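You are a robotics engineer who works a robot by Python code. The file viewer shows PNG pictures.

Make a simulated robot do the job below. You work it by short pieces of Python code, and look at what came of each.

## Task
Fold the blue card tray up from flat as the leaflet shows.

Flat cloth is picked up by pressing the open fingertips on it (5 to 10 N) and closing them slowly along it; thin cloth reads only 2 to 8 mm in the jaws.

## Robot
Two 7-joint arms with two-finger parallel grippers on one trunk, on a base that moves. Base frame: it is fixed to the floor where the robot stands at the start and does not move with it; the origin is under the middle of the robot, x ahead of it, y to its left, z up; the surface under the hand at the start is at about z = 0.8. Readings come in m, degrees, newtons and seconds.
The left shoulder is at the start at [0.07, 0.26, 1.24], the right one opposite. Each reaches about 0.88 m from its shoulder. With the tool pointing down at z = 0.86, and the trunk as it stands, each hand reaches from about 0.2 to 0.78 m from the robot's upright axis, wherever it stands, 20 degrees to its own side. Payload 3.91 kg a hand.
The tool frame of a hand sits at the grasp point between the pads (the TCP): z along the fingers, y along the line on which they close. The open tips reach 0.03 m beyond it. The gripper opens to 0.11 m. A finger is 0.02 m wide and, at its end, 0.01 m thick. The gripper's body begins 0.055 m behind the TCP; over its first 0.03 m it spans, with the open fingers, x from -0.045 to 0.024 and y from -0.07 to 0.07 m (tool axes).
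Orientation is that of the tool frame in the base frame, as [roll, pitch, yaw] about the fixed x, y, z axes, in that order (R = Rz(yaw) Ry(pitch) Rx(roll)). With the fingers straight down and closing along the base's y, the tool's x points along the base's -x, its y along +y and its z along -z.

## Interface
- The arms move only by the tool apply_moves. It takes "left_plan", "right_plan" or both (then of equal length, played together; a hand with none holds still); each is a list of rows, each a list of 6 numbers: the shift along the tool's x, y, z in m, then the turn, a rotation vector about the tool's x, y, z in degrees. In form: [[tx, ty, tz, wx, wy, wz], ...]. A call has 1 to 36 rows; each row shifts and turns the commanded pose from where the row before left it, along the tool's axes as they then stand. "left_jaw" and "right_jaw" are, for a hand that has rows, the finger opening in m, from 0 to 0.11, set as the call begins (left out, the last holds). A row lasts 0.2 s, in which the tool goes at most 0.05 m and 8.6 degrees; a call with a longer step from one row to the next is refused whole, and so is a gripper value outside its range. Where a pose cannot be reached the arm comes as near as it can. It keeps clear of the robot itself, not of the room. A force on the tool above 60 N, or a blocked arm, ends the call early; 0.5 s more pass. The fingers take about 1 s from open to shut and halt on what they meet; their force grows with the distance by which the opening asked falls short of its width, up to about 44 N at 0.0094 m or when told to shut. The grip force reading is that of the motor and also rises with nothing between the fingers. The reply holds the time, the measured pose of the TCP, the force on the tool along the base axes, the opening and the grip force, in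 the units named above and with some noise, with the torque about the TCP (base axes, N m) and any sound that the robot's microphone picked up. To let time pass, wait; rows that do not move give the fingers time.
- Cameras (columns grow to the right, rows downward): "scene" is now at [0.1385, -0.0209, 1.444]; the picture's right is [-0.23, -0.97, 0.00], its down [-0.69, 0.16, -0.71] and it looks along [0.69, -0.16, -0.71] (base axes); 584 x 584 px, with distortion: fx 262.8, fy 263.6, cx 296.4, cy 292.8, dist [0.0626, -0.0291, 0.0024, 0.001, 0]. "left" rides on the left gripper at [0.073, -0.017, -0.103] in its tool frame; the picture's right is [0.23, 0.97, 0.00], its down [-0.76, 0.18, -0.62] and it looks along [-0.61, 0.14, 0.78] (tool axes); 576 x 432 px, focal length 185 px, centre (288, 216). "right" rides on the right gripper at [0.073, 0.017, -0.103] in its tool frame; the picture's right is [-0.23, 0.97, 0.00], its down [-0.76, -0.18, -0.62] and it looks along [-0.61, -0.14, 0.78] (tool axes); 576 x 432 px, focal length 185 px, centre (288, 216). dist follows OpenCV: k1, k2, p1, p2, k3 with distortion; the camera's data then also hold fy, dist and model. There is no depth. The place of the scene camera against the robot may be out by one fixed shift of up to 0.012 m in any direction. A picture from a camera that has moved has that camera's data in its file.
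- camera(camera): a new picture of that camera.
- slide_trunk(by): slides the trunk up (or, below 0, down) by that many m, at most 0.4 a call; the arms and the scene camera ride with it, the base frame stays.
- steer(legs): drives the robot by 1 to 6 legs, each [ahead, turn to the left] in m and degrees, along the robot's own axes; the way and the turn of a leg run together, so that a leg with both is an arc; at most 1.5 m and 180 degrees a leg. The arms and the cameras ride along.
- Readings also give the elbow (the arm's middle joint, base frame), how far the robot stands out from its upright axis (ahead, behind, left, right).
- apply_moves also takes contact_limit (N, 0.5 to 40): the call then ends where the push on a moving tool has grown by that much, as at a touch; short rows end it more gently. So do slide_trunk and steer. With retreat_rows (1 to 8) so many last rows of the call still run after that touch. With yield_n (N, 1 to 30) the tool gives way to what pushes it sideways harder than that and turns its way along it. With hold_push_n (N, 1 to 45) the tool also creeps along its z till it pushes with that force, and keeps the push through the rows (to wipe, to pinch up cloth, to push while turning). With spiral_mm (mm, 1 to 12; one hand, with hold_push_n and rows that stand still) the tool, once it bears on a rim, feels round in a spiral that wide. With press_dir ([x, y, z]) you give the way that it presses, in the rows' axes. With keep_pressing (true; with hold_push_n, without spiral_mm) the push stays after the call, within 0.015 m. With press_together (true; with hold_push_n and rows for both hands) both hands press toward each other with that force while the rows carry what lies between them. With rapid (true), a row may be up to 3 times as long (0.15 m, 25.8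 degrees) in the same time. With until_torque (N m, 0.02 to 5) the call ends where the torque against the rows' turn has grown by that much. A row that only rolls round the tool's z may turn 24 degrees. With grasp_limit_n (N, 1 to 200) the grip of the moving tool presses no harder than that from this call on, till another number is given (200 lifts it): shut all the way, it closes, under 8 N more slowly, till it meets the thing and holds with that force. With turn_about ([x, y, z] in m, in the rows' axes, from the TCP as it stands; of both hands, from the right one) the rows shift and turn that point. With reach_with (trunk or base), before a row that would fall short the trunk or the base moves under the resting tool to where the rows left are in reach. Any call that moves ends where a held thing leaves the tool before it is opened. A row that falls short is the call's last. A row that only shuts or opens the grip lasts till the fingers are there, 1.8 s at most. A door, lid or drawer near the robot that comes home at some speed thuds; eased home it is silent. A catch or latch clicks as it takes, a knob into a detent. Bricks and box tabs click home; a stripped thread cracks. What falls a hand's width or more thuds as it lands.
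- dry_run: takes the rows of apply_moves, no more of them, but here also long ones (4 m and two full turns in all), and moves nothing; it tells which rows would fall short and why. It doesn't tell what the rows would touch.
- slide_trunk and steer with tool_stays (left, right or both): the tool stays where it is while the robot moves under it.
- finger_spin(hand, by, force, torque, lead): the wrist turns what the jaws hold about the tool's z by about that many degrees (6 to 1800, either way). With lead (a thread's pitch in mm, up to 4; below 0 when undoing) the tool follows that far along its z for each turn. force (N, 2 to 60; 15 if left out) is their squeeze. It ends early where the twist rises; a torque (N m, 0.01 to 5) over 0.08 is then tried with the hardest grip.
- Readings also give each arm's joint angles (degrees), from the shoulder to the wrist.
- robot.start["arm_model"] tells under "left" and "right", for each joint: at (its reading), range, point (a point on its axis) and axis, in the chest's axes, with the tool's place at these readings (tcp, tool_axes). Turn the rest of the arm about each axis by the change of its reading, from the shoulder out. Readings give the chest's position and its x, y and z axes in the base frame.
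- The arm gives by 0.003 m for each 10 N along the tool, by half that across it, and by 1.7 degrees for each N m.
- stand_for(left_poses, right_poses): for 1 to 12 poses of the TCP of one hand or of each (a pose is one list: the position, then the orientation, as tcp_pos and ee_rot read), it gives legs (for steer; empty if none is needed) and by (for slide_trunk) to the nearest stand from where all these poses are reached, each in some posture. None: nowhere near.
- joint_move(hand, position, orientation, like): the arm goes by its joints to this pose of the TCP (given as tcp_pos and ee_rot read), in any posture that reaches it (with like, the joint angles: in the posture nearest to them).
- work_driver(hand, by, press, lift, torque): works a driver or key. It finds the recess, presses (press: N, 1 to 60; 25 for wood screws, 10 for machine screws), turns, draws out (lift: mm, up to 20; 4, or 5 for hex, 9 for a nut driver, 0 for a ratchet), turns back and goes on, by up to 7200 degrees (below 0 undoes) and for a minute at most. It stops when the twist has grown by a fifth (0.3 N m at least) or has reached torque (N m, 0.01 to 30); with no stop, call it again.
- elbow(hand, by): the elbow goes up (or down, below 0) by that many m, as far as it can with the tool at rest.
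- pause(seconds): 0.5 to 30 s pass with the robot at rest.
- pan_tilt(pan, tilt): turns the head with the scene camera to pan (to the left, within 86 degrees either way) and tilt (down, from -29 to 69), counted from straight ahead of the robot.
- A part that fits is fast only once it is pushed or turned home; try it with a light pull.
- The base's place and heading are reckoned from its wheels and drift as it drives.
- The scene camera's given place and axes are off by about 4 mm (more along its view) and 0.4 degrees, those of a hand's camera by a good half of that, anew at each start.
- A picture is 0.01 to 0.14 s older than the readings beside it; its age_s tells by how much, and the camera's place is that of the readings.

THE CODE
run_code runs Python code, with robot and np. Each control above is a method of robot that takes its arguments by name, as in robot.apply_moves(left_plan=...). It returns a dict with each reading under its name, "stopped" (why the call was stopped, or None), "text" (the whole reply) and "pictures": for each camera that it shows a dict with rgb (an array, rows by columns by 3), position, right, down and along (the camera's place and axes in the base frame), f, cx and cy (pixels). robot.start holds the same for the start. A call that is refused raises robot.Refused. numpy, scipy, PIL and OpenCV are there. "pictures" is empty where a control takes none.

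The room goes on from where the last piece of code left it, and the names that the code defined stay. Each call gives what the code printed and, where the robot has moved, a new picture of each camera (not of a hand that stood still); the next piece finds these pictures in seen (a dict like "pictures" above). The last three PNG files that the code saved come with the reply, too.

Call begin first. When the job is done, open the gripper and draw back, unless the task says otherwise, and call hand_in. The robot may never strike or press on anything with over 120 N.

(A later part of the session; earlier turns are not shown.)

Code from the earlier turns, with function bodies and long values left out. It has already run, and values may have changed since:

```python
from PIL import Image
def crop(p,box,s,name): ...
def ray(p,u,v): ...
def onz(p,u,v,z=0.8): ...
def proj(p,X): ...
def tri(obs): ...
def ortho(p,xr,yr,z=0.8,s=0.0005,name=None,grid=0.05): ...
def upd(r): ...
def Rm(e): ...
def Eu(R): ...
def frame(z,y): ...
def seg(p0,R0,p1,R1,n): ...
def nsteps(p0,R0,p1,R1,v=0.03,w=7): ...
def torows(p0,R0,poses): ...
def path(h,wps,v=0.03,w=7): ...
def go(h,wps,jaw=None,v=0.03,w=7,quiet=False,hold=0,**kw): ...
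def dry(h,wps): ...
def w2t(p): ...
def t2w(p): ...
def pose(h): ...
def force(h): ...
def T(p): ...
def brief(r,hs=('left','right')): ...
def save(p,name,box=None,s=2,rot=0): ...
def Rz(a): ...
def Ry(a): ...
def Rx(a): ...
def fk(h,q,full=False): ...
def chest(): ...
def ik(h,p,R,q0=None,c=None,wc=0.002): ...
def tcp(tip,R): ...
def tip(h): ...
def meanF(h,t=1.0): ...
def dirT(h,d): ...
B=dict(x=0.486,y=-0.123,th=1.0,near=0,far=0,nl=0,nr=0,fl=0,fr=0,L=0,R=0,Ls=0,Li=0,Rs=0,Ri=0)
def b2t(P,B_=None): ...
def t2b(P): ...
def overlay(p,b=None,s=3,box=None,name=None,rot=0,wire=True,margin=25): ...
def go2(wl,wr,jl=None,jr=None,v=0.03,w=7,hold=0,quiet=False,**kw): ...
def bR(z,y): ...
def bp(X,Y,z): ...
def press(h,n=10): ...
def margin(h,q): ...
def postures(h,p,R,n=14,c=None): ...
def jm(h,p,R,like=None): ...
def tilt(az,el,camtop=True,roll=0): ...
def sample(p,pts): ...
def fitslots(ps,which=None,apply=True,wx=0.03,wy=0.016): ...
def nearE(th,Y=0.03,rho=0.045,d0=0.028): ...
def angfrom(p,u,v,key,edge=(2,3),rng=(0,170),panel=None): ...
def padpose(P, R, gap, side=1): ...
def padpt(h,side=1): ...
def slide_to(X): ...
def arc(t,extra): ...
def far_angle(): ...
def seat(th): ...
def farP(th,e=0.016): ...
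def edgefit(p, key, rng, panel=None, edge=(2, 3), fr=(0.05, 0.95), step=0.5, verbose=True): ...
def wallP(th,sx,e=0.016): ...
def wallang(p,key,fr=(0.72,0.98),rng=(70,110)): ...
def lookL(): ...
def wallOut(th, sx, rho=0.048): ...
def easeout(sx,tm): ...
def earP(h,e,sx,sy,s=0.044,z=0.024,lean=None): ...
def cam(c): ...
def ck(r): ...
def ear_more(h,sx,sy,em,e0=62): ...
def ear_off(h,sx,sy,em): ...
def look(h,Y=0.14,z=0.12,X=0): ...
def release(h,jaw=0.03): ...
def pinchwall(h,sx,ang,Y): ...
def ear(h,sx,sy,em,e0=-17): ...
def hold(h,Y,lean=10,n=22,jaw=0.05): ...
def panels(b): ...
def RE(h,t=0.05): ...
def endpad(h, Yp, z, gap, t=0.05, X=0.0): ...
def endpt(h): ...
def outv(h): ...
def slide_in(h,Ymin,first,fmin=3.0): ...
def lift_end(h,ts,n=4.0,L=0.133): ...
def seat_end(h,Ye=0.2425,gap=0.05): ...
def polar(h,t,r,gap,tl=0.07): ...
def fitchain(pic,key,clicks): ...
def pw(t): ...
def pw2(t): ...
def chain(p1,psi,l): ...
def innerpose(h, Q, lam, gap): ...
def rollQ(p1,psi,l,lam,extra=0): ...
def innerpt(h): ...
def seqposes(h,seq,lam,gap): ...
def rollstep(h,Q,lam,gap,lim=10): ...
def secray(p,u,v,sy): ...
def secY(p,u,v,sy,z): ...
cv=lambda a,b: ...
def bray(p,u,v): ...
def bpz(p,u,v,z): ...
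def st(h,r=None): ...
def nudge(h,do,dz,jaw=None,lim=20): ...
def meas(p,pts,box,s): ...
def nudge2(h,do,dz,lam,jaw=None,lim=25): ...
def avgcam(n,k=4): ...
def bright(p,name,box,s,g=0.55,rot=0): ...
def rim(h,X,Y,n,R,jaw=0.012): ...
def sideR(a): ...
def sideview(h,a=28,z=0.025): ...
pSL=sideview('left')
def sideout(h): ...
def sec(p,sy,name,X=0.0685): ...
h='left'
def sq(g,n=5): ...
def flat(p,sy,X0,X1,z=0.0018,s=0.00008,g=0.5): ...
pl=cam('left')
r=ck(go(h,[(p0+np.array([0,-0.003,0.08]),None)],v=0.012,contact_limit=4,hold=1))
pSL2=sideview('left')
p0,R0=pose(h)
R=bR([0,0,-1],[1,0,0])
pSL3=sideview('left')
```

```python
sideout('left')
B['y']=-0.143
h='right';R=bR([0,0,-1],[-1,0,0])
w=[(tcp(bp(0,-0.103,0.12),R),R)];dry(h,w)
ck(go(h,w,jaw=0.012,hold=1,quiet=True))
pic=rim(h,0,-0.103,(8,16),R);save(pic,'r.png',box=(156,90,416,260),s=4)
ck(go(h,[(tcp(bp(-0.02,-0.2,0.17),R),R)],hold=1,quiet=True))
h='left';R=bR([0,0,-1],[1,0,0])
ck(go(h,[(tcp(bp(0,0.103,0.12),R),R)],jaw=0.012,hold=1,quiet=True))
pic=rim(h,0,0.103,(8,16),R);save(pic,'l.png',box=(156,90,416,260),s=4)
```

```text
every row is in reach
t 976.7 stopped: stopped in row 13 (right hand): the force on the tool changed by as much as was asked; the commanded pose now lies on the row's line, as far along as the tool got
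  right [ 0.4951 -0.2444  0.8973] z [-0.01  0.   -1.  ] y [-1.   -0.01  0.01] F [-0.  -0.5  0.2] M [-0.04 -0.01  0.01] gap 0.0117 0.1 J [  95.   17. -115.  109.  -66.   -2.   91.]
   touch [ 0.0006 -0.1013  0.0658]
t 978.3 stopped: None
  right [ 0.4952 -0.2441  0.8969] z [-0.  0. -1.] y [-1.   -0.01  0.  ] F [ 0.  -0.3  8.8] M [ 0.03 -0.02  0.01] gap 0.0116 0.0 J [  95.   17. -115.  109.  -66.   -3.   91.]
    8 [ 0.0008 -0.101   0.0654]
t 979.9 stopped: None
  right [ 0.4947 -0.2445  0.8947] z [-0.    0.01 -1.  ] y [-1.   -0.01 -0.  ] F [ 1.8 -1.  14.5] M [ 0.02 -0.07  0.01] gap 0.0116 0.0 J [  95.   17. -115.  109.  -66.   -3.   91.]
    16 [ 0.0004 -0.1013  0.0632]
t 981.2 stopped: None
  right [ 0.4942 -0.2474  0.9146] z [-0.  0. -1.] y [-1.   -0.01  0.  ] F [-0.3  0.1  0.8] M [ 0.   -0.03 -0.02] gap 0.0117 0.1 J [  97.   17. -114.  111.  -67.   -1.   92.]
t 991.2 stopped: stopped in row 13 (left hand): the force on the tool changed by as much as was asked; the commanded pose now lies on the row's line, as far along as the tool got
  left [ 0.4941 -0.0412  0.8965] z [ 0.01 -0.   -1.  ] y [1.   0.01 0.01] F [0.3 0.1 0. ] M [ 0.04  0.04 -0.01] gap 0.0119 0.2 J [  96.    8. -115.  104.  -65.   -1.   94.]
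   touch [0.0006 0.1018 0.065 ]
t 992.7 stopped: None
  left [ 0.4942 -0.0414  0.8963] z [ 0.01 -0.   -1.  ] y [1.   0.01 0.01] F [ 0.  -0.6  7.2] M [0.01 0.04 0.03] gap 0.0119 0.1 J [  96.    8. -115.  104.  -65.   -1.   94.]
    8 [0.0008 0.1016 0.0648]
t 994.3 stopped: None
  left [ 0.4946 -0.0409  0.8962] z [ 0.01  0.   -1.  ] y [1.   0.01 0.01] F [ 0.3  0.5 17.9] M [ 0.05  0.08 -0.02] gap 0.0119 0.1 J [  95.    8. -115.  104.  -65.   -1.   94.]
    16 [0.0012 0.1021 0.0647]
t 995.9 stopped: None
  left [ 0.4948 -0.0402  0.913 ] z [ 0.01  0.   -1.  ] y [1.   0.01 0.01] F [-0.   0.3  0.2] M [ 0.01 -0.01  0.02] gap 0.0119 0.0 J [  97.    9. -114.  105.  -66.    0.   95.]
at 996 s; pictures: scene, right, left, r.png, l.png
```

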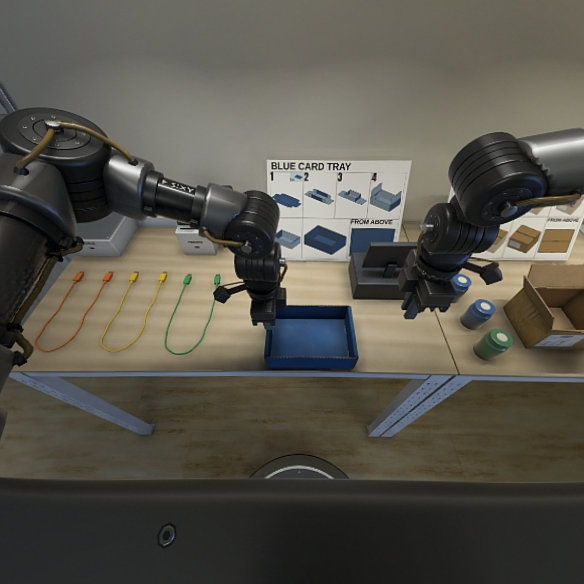

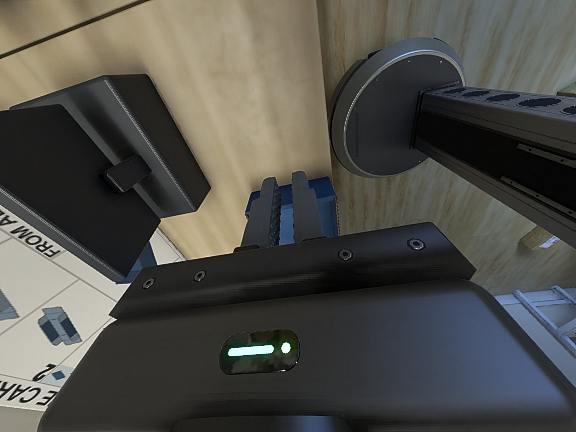

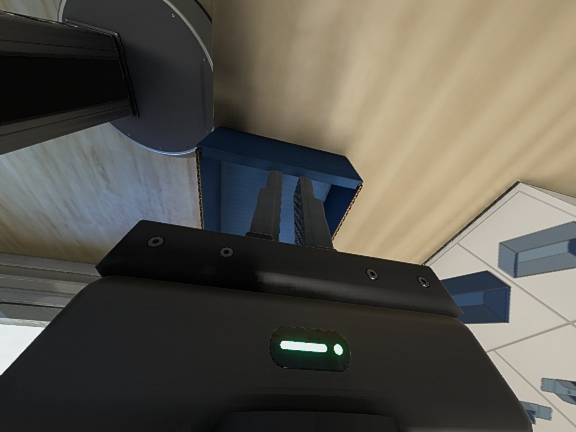

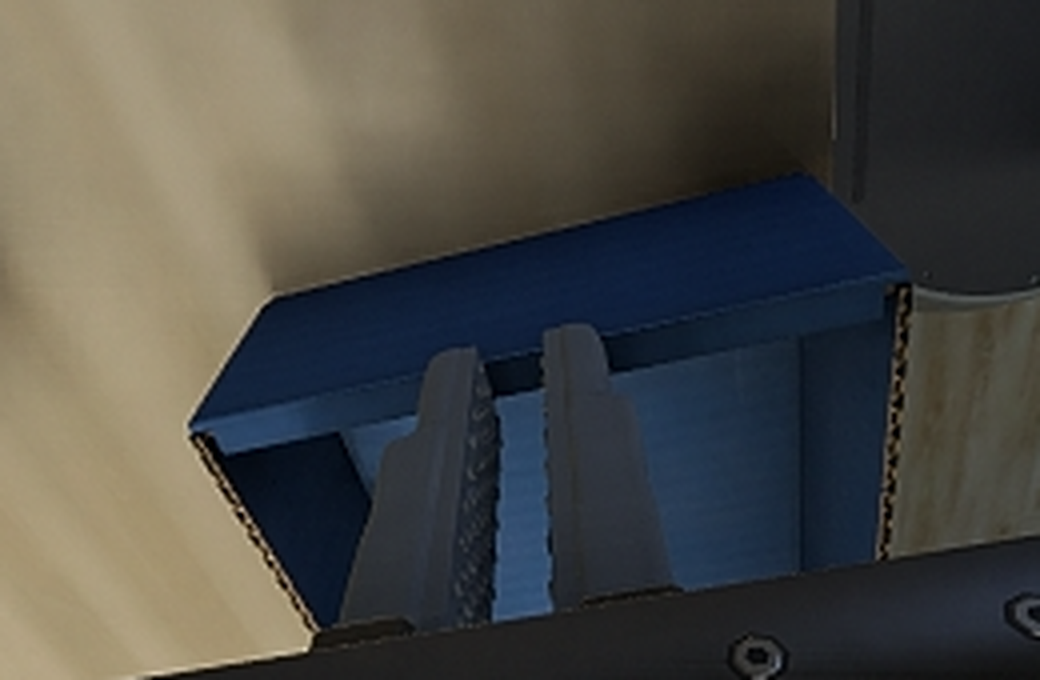

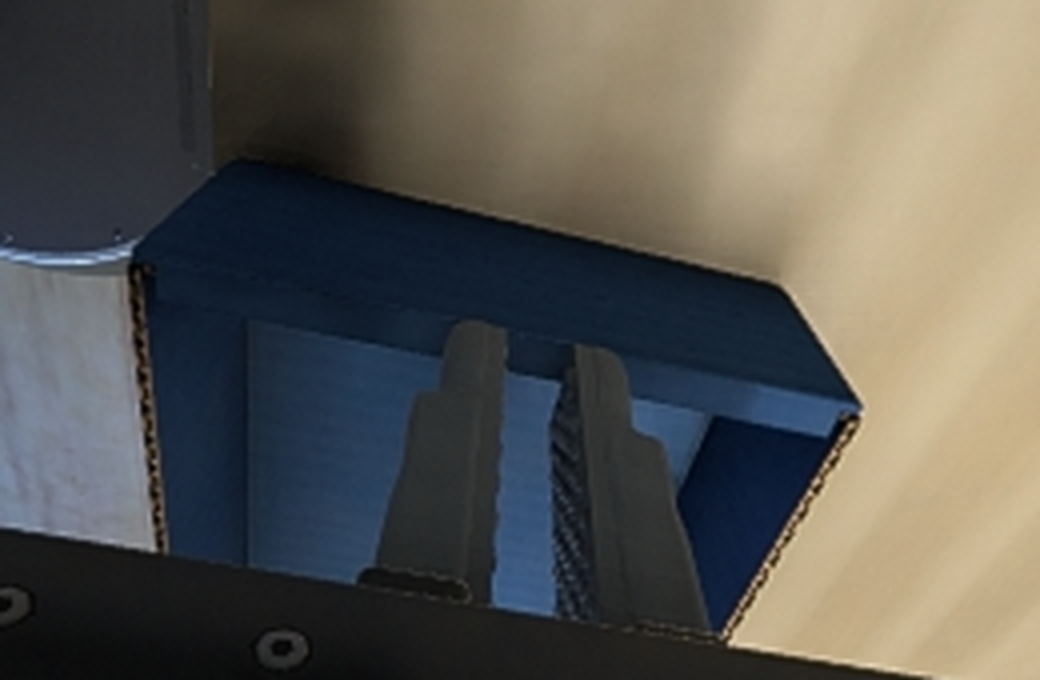

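```python
R=RE('left',0.0)
ck(go('left',[(pose('left')[0]+np.array([0,0,0.03]),None),(tcp(bp(-0.06,-0.017,0.125),R),R)],jaw=0.11,hold=2,quiet=True))
r=upd(robot.pause(seconds=8));brief(r)
pl=avgcam('left');print(t2b(pl['position']))
B.update(near=90,far=90)
overlay(pl,name='l.png',s=None)
def top(p,z,s=0.00022):
    gy,gx=np.meshgrid(np.arange(0.135,-0.135,-s),np.arange(0.10,-0.10,-s))
    im=sample(p,b2t(np.stack([gx,gy,0*gx+z],-1))).astype(float)
    return (255*(im/255)**0.7).astype(np.uint8)
Image.fromarray(top(pl,0.064)).save('t.png')
```

```text
t 1007.5 stopped: None
  left [ 0.4348 -0.1596  0.9572] z [ 0. -0. -1.] y [ 0. -1.  0.] F [0.2 0.5 0.6] M [0.01 0.01 0.03] gap 0.1102 0.1 J [ 106.  -10. -113.  105.  -61.    9.   23.]
  right [ 0.4747 -0.3411  1.001 ] z [ 0. -0. -1.] y [-1.   -0.01 -0.  ] F [-0.3 -0.1  0.1] M [-0.03 -0.03  0.01] gap 0.0117 0.0 J [ 109.   33. -112.  124.  -72.    7.   90.]
[0.0129 0.001  0.2596]
at 1008 s; pictures: scene, left, l.png, t.png
```

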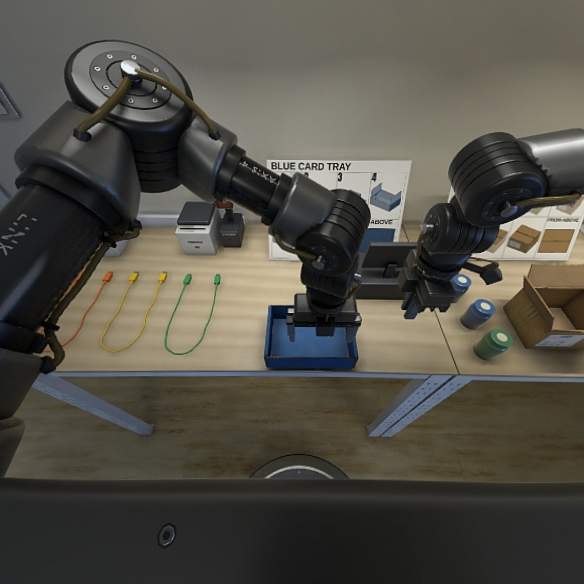

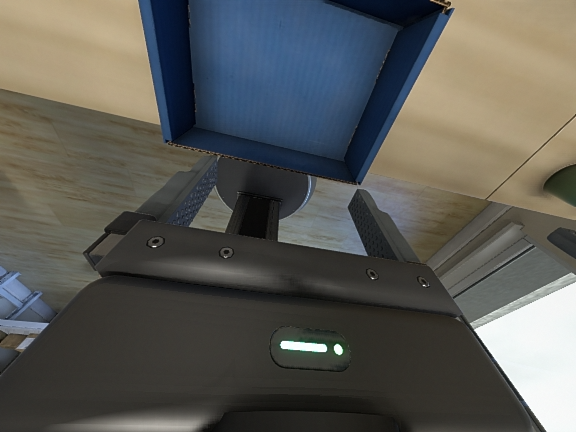

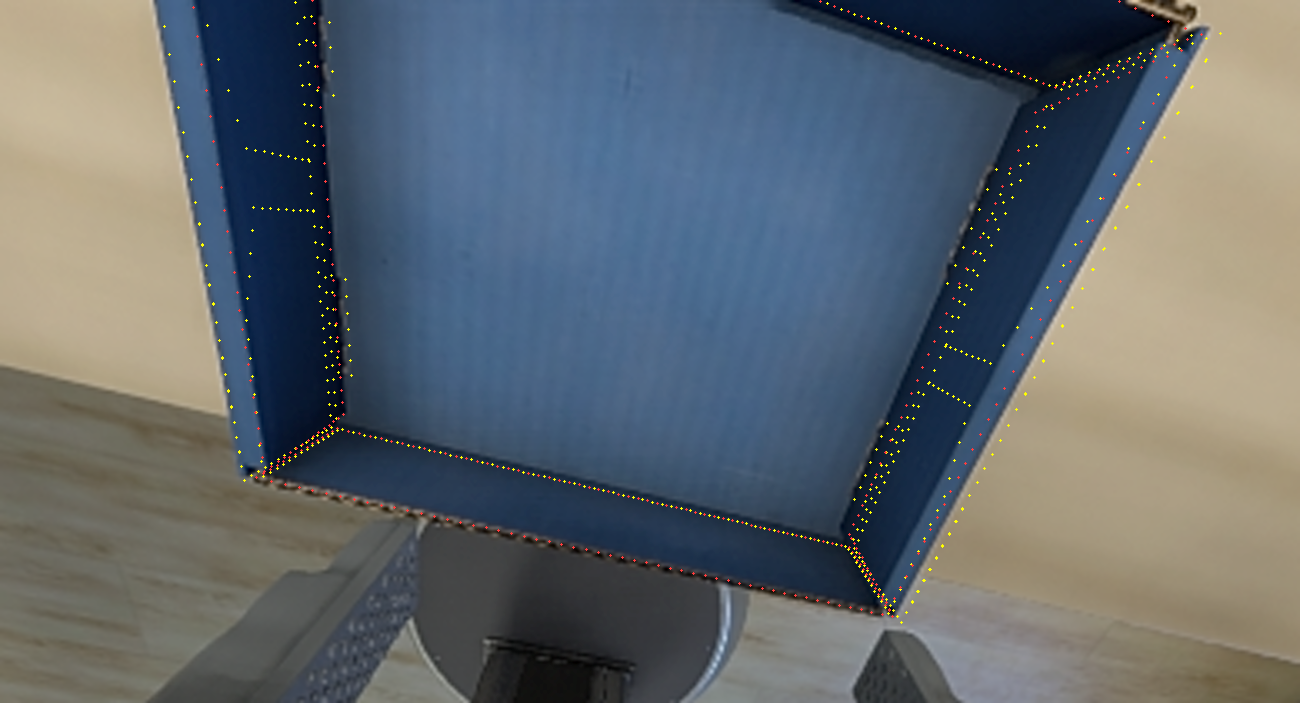

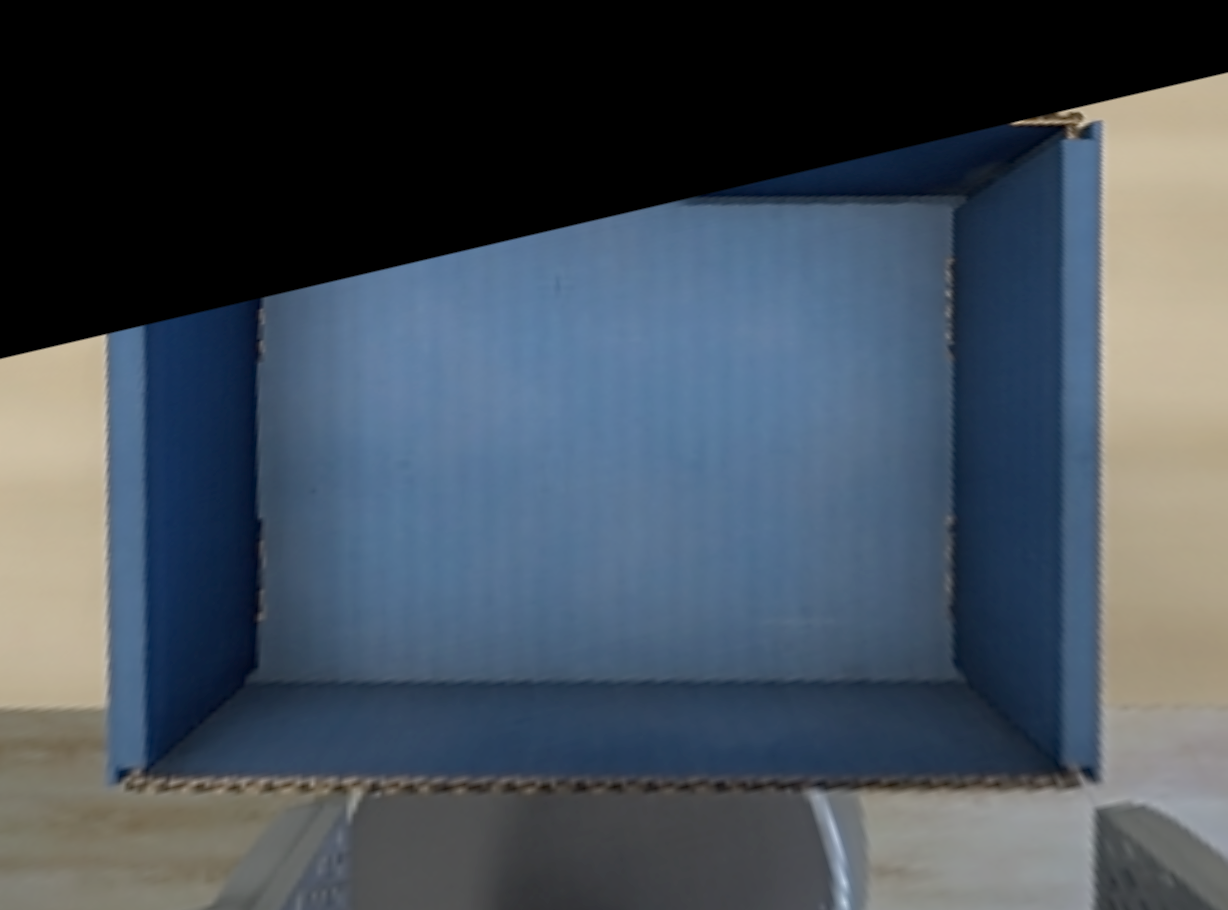

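```python
R=RE('left',0.0);w=[(tcp(bp(-0.06,0.1,0.19),R),R),(tcp(bp(-0.13,0.27,0.22),R),R)];dry('left',w);ck(go('left',w,jaw=0.11,hold=1))
R=RE('right',0.0);w=[(tcp(bp(-0.08,-0.21,0.21),R),R),(tcp(bp(-0.13,-0.25,0.22),R),R)];dry('right',w);ck(go('right',w,jaw=0.11,hold=3))
r=upd(robot.pause(seconds=5));brief(r)
ps=avgcam('scene');save(ps,'s.png',box=(0,130,584,420),s=2.4)
save(robot.start['pictures']['scene'],'s0.png')
save(ps,'s2.png',box=(250,150,420,385),s=5)
```

```text
left hand would fall short: row 2 (row 2: joint 3, 4 at its end (1 is at the shoulder); short by 0.037 m and 0.0 degrees; the last pose is in reach with the trunk moved by -0.1 m; with reach_with the robot looks for a place from which the rows are in reach)
t 1011.3 stopped: None
  left [0.3762 0.0944 1.0455] z [-0.02  0.01 -1.  ] y [ 0.01 -1.   -0.01] F [ 0.1 -1.  -0.6] M [ 0.02  0.01 -0.01] gap 0.1102 0.0 J [ 140.   15. -147.  144.  -31.    7.   16.]
  ! left hand out of reach, approached as far as the arm can: row 11 (row 11: joint 3, 4 at its end (1 is at the shoulder); short by 0.008 m and 1.0 degrees)
right hand would fall short: row 2 (row 2: joint 3, 4 at its end (1 is at the shoulder); short by 0.03 m and 1.0 degrees; the last pose is in reach with the trunk moved by -0.15 m; with reach_with the robot looks for a place from which the rows are in reach)
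t 1015.1 stopped: None
  right [ 0.3904 -0.3754  1.0437] z [-0.01 -0.   -1.  ] y [ 0.01 -1.   -0.  ] F [ 0.1 -0.1  0.1] M [ 0.02 -0.03  0.  ] gap 0.1101 0.1 J [ 139.   27. -146.  144.  -40.    6.    8.]
  ! right hand out of reach, approached as far as the arm can: row 15 (row 15: joint 3, 4 at its end (1 is at the shoulder); short by 0.01 m and 0.0 degrees)
t 1020.1 stopped: None
  left [0.3763 0.0947 1.0454] z [-0.02  0.01 -1.  ] y [ 0.01 -1.   -0.01] F [-0.9 -0.4  0.4] M [0.03 0.02 0.01] gap 0.1102 0.1 J [ 140.   15. -147.  144.  -31.    7.   16.]
  right [ 0.3901 -0.3752  1.0437] z [-0.01 -0.   -1.  ] y [ 0.01 -1.   -0.  ] F [0.1 0.9 0.8] M [ 0.01 -0.02 -0.02] gap 0.1101 0.1 J [ 139.   26. -146.  144.  -40.    6.    8.]
at 1020 s; pictures: scene, right, left, s.png, s0.png, s2.png
```

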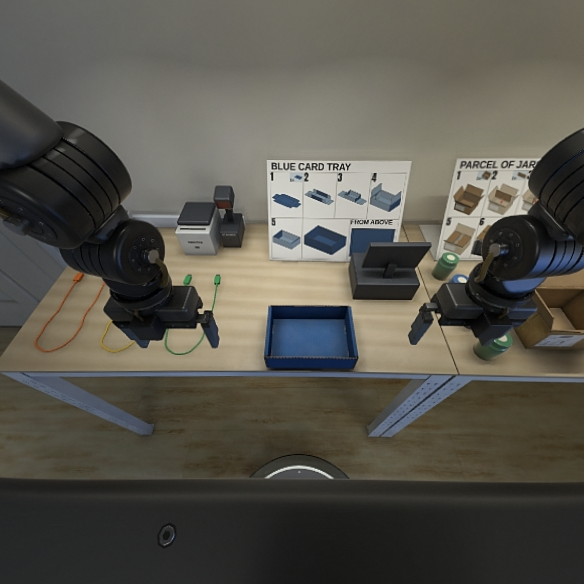

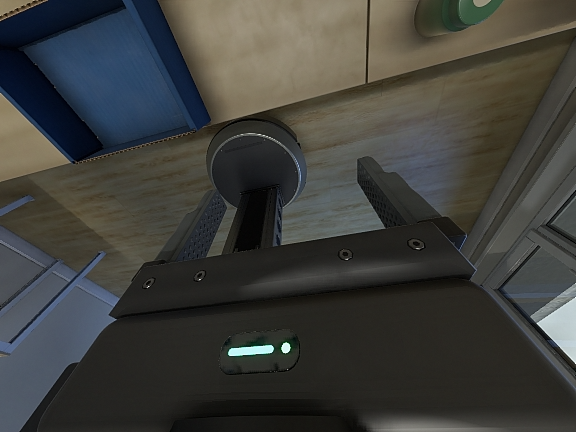

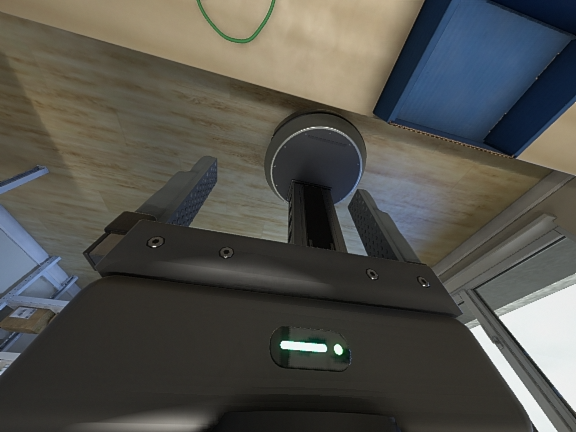

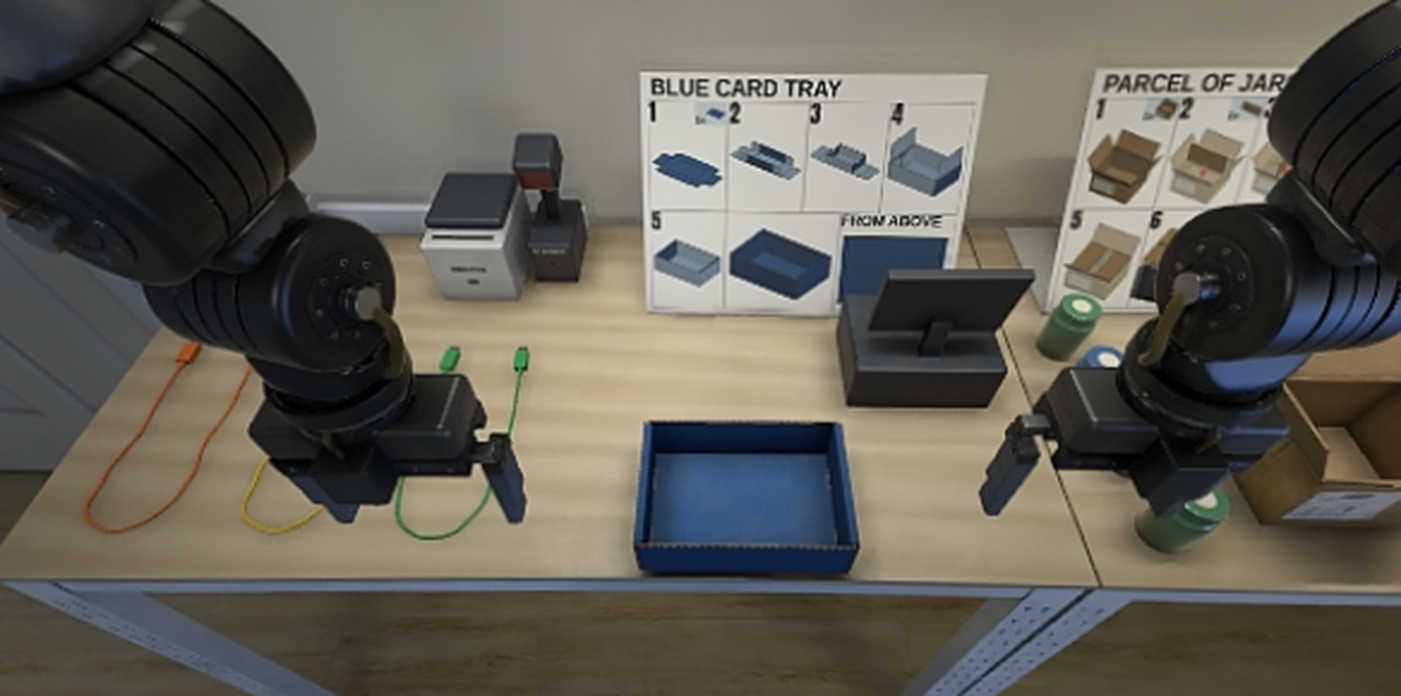

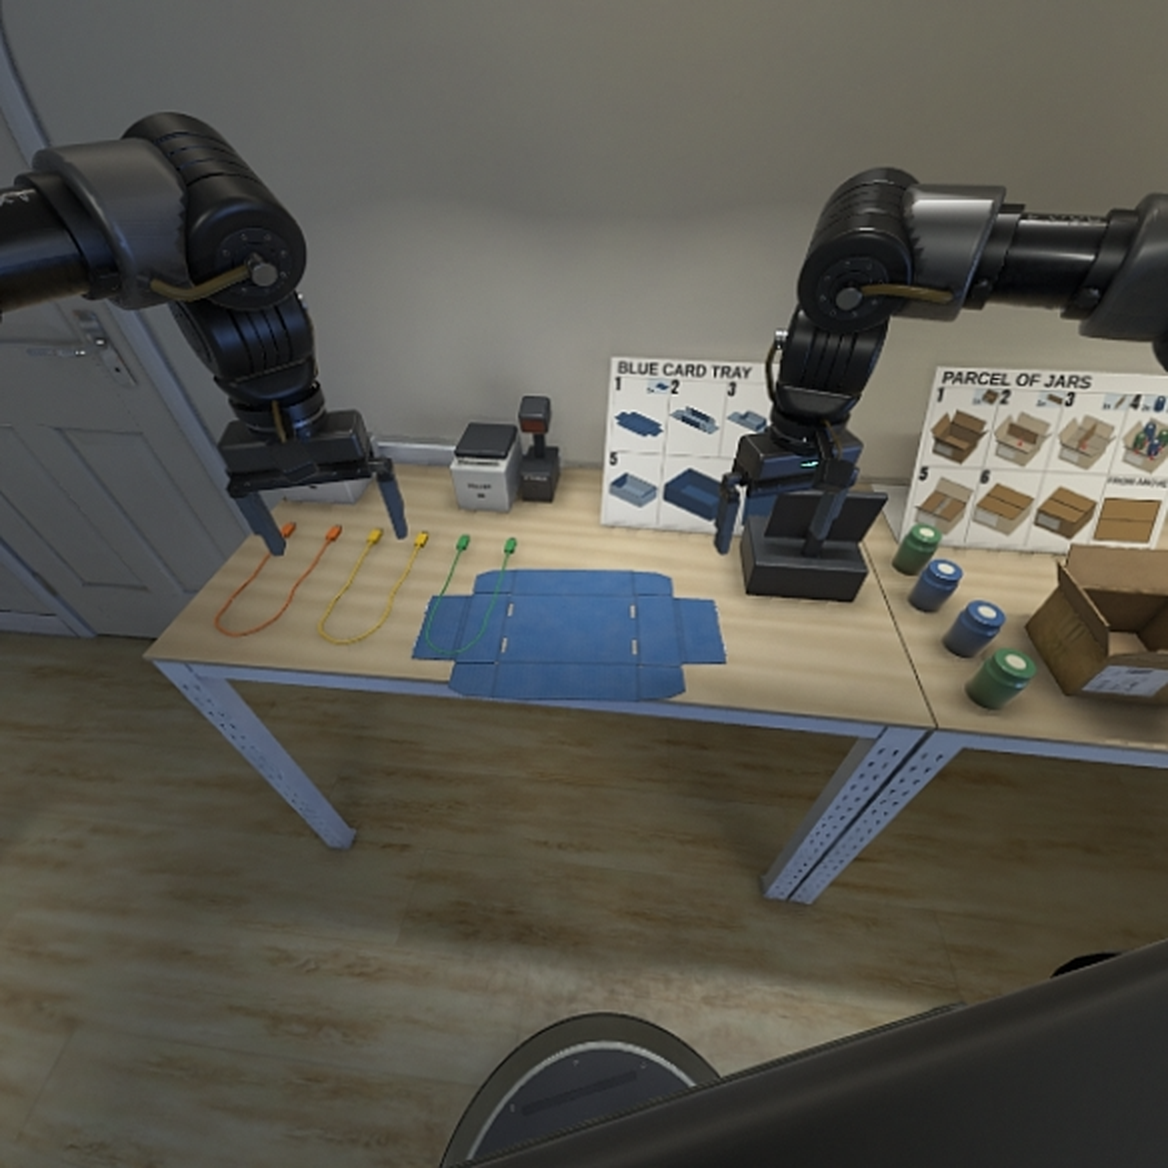

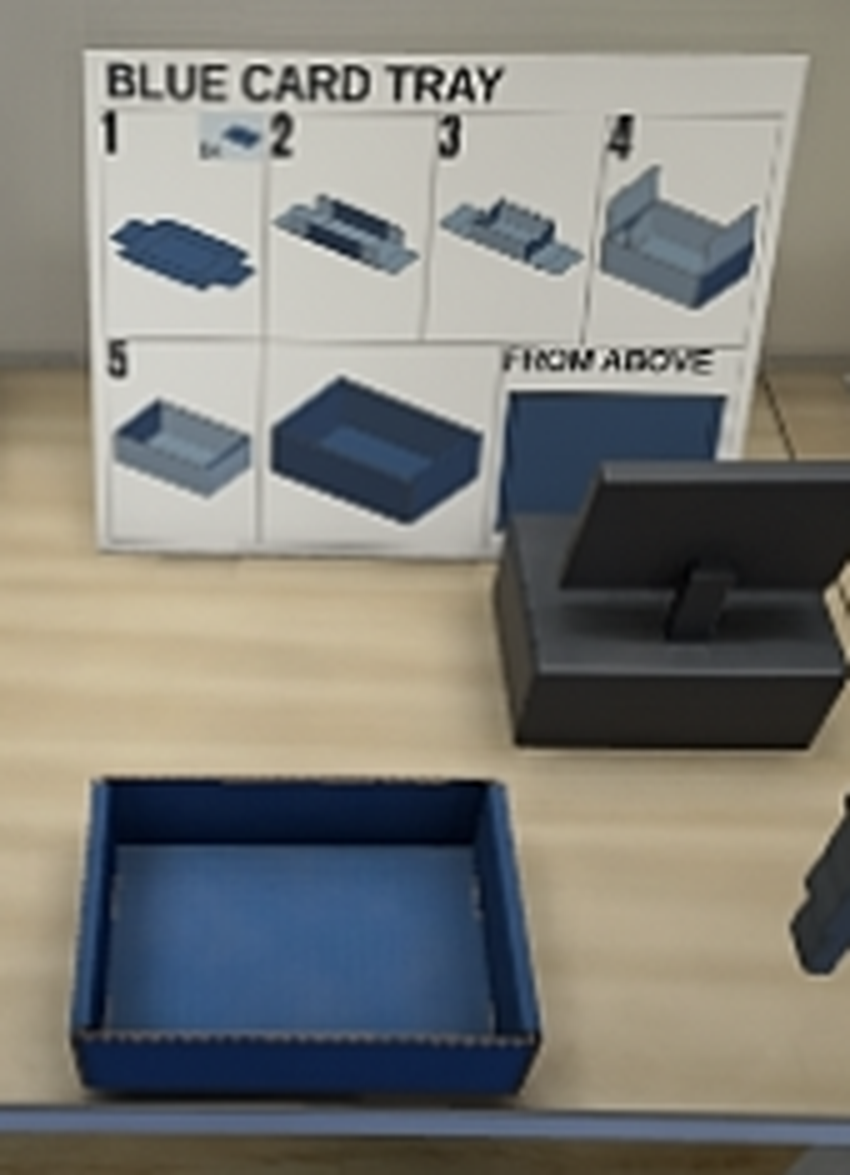

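Request:
hand_in()

```text
Handed in.
```

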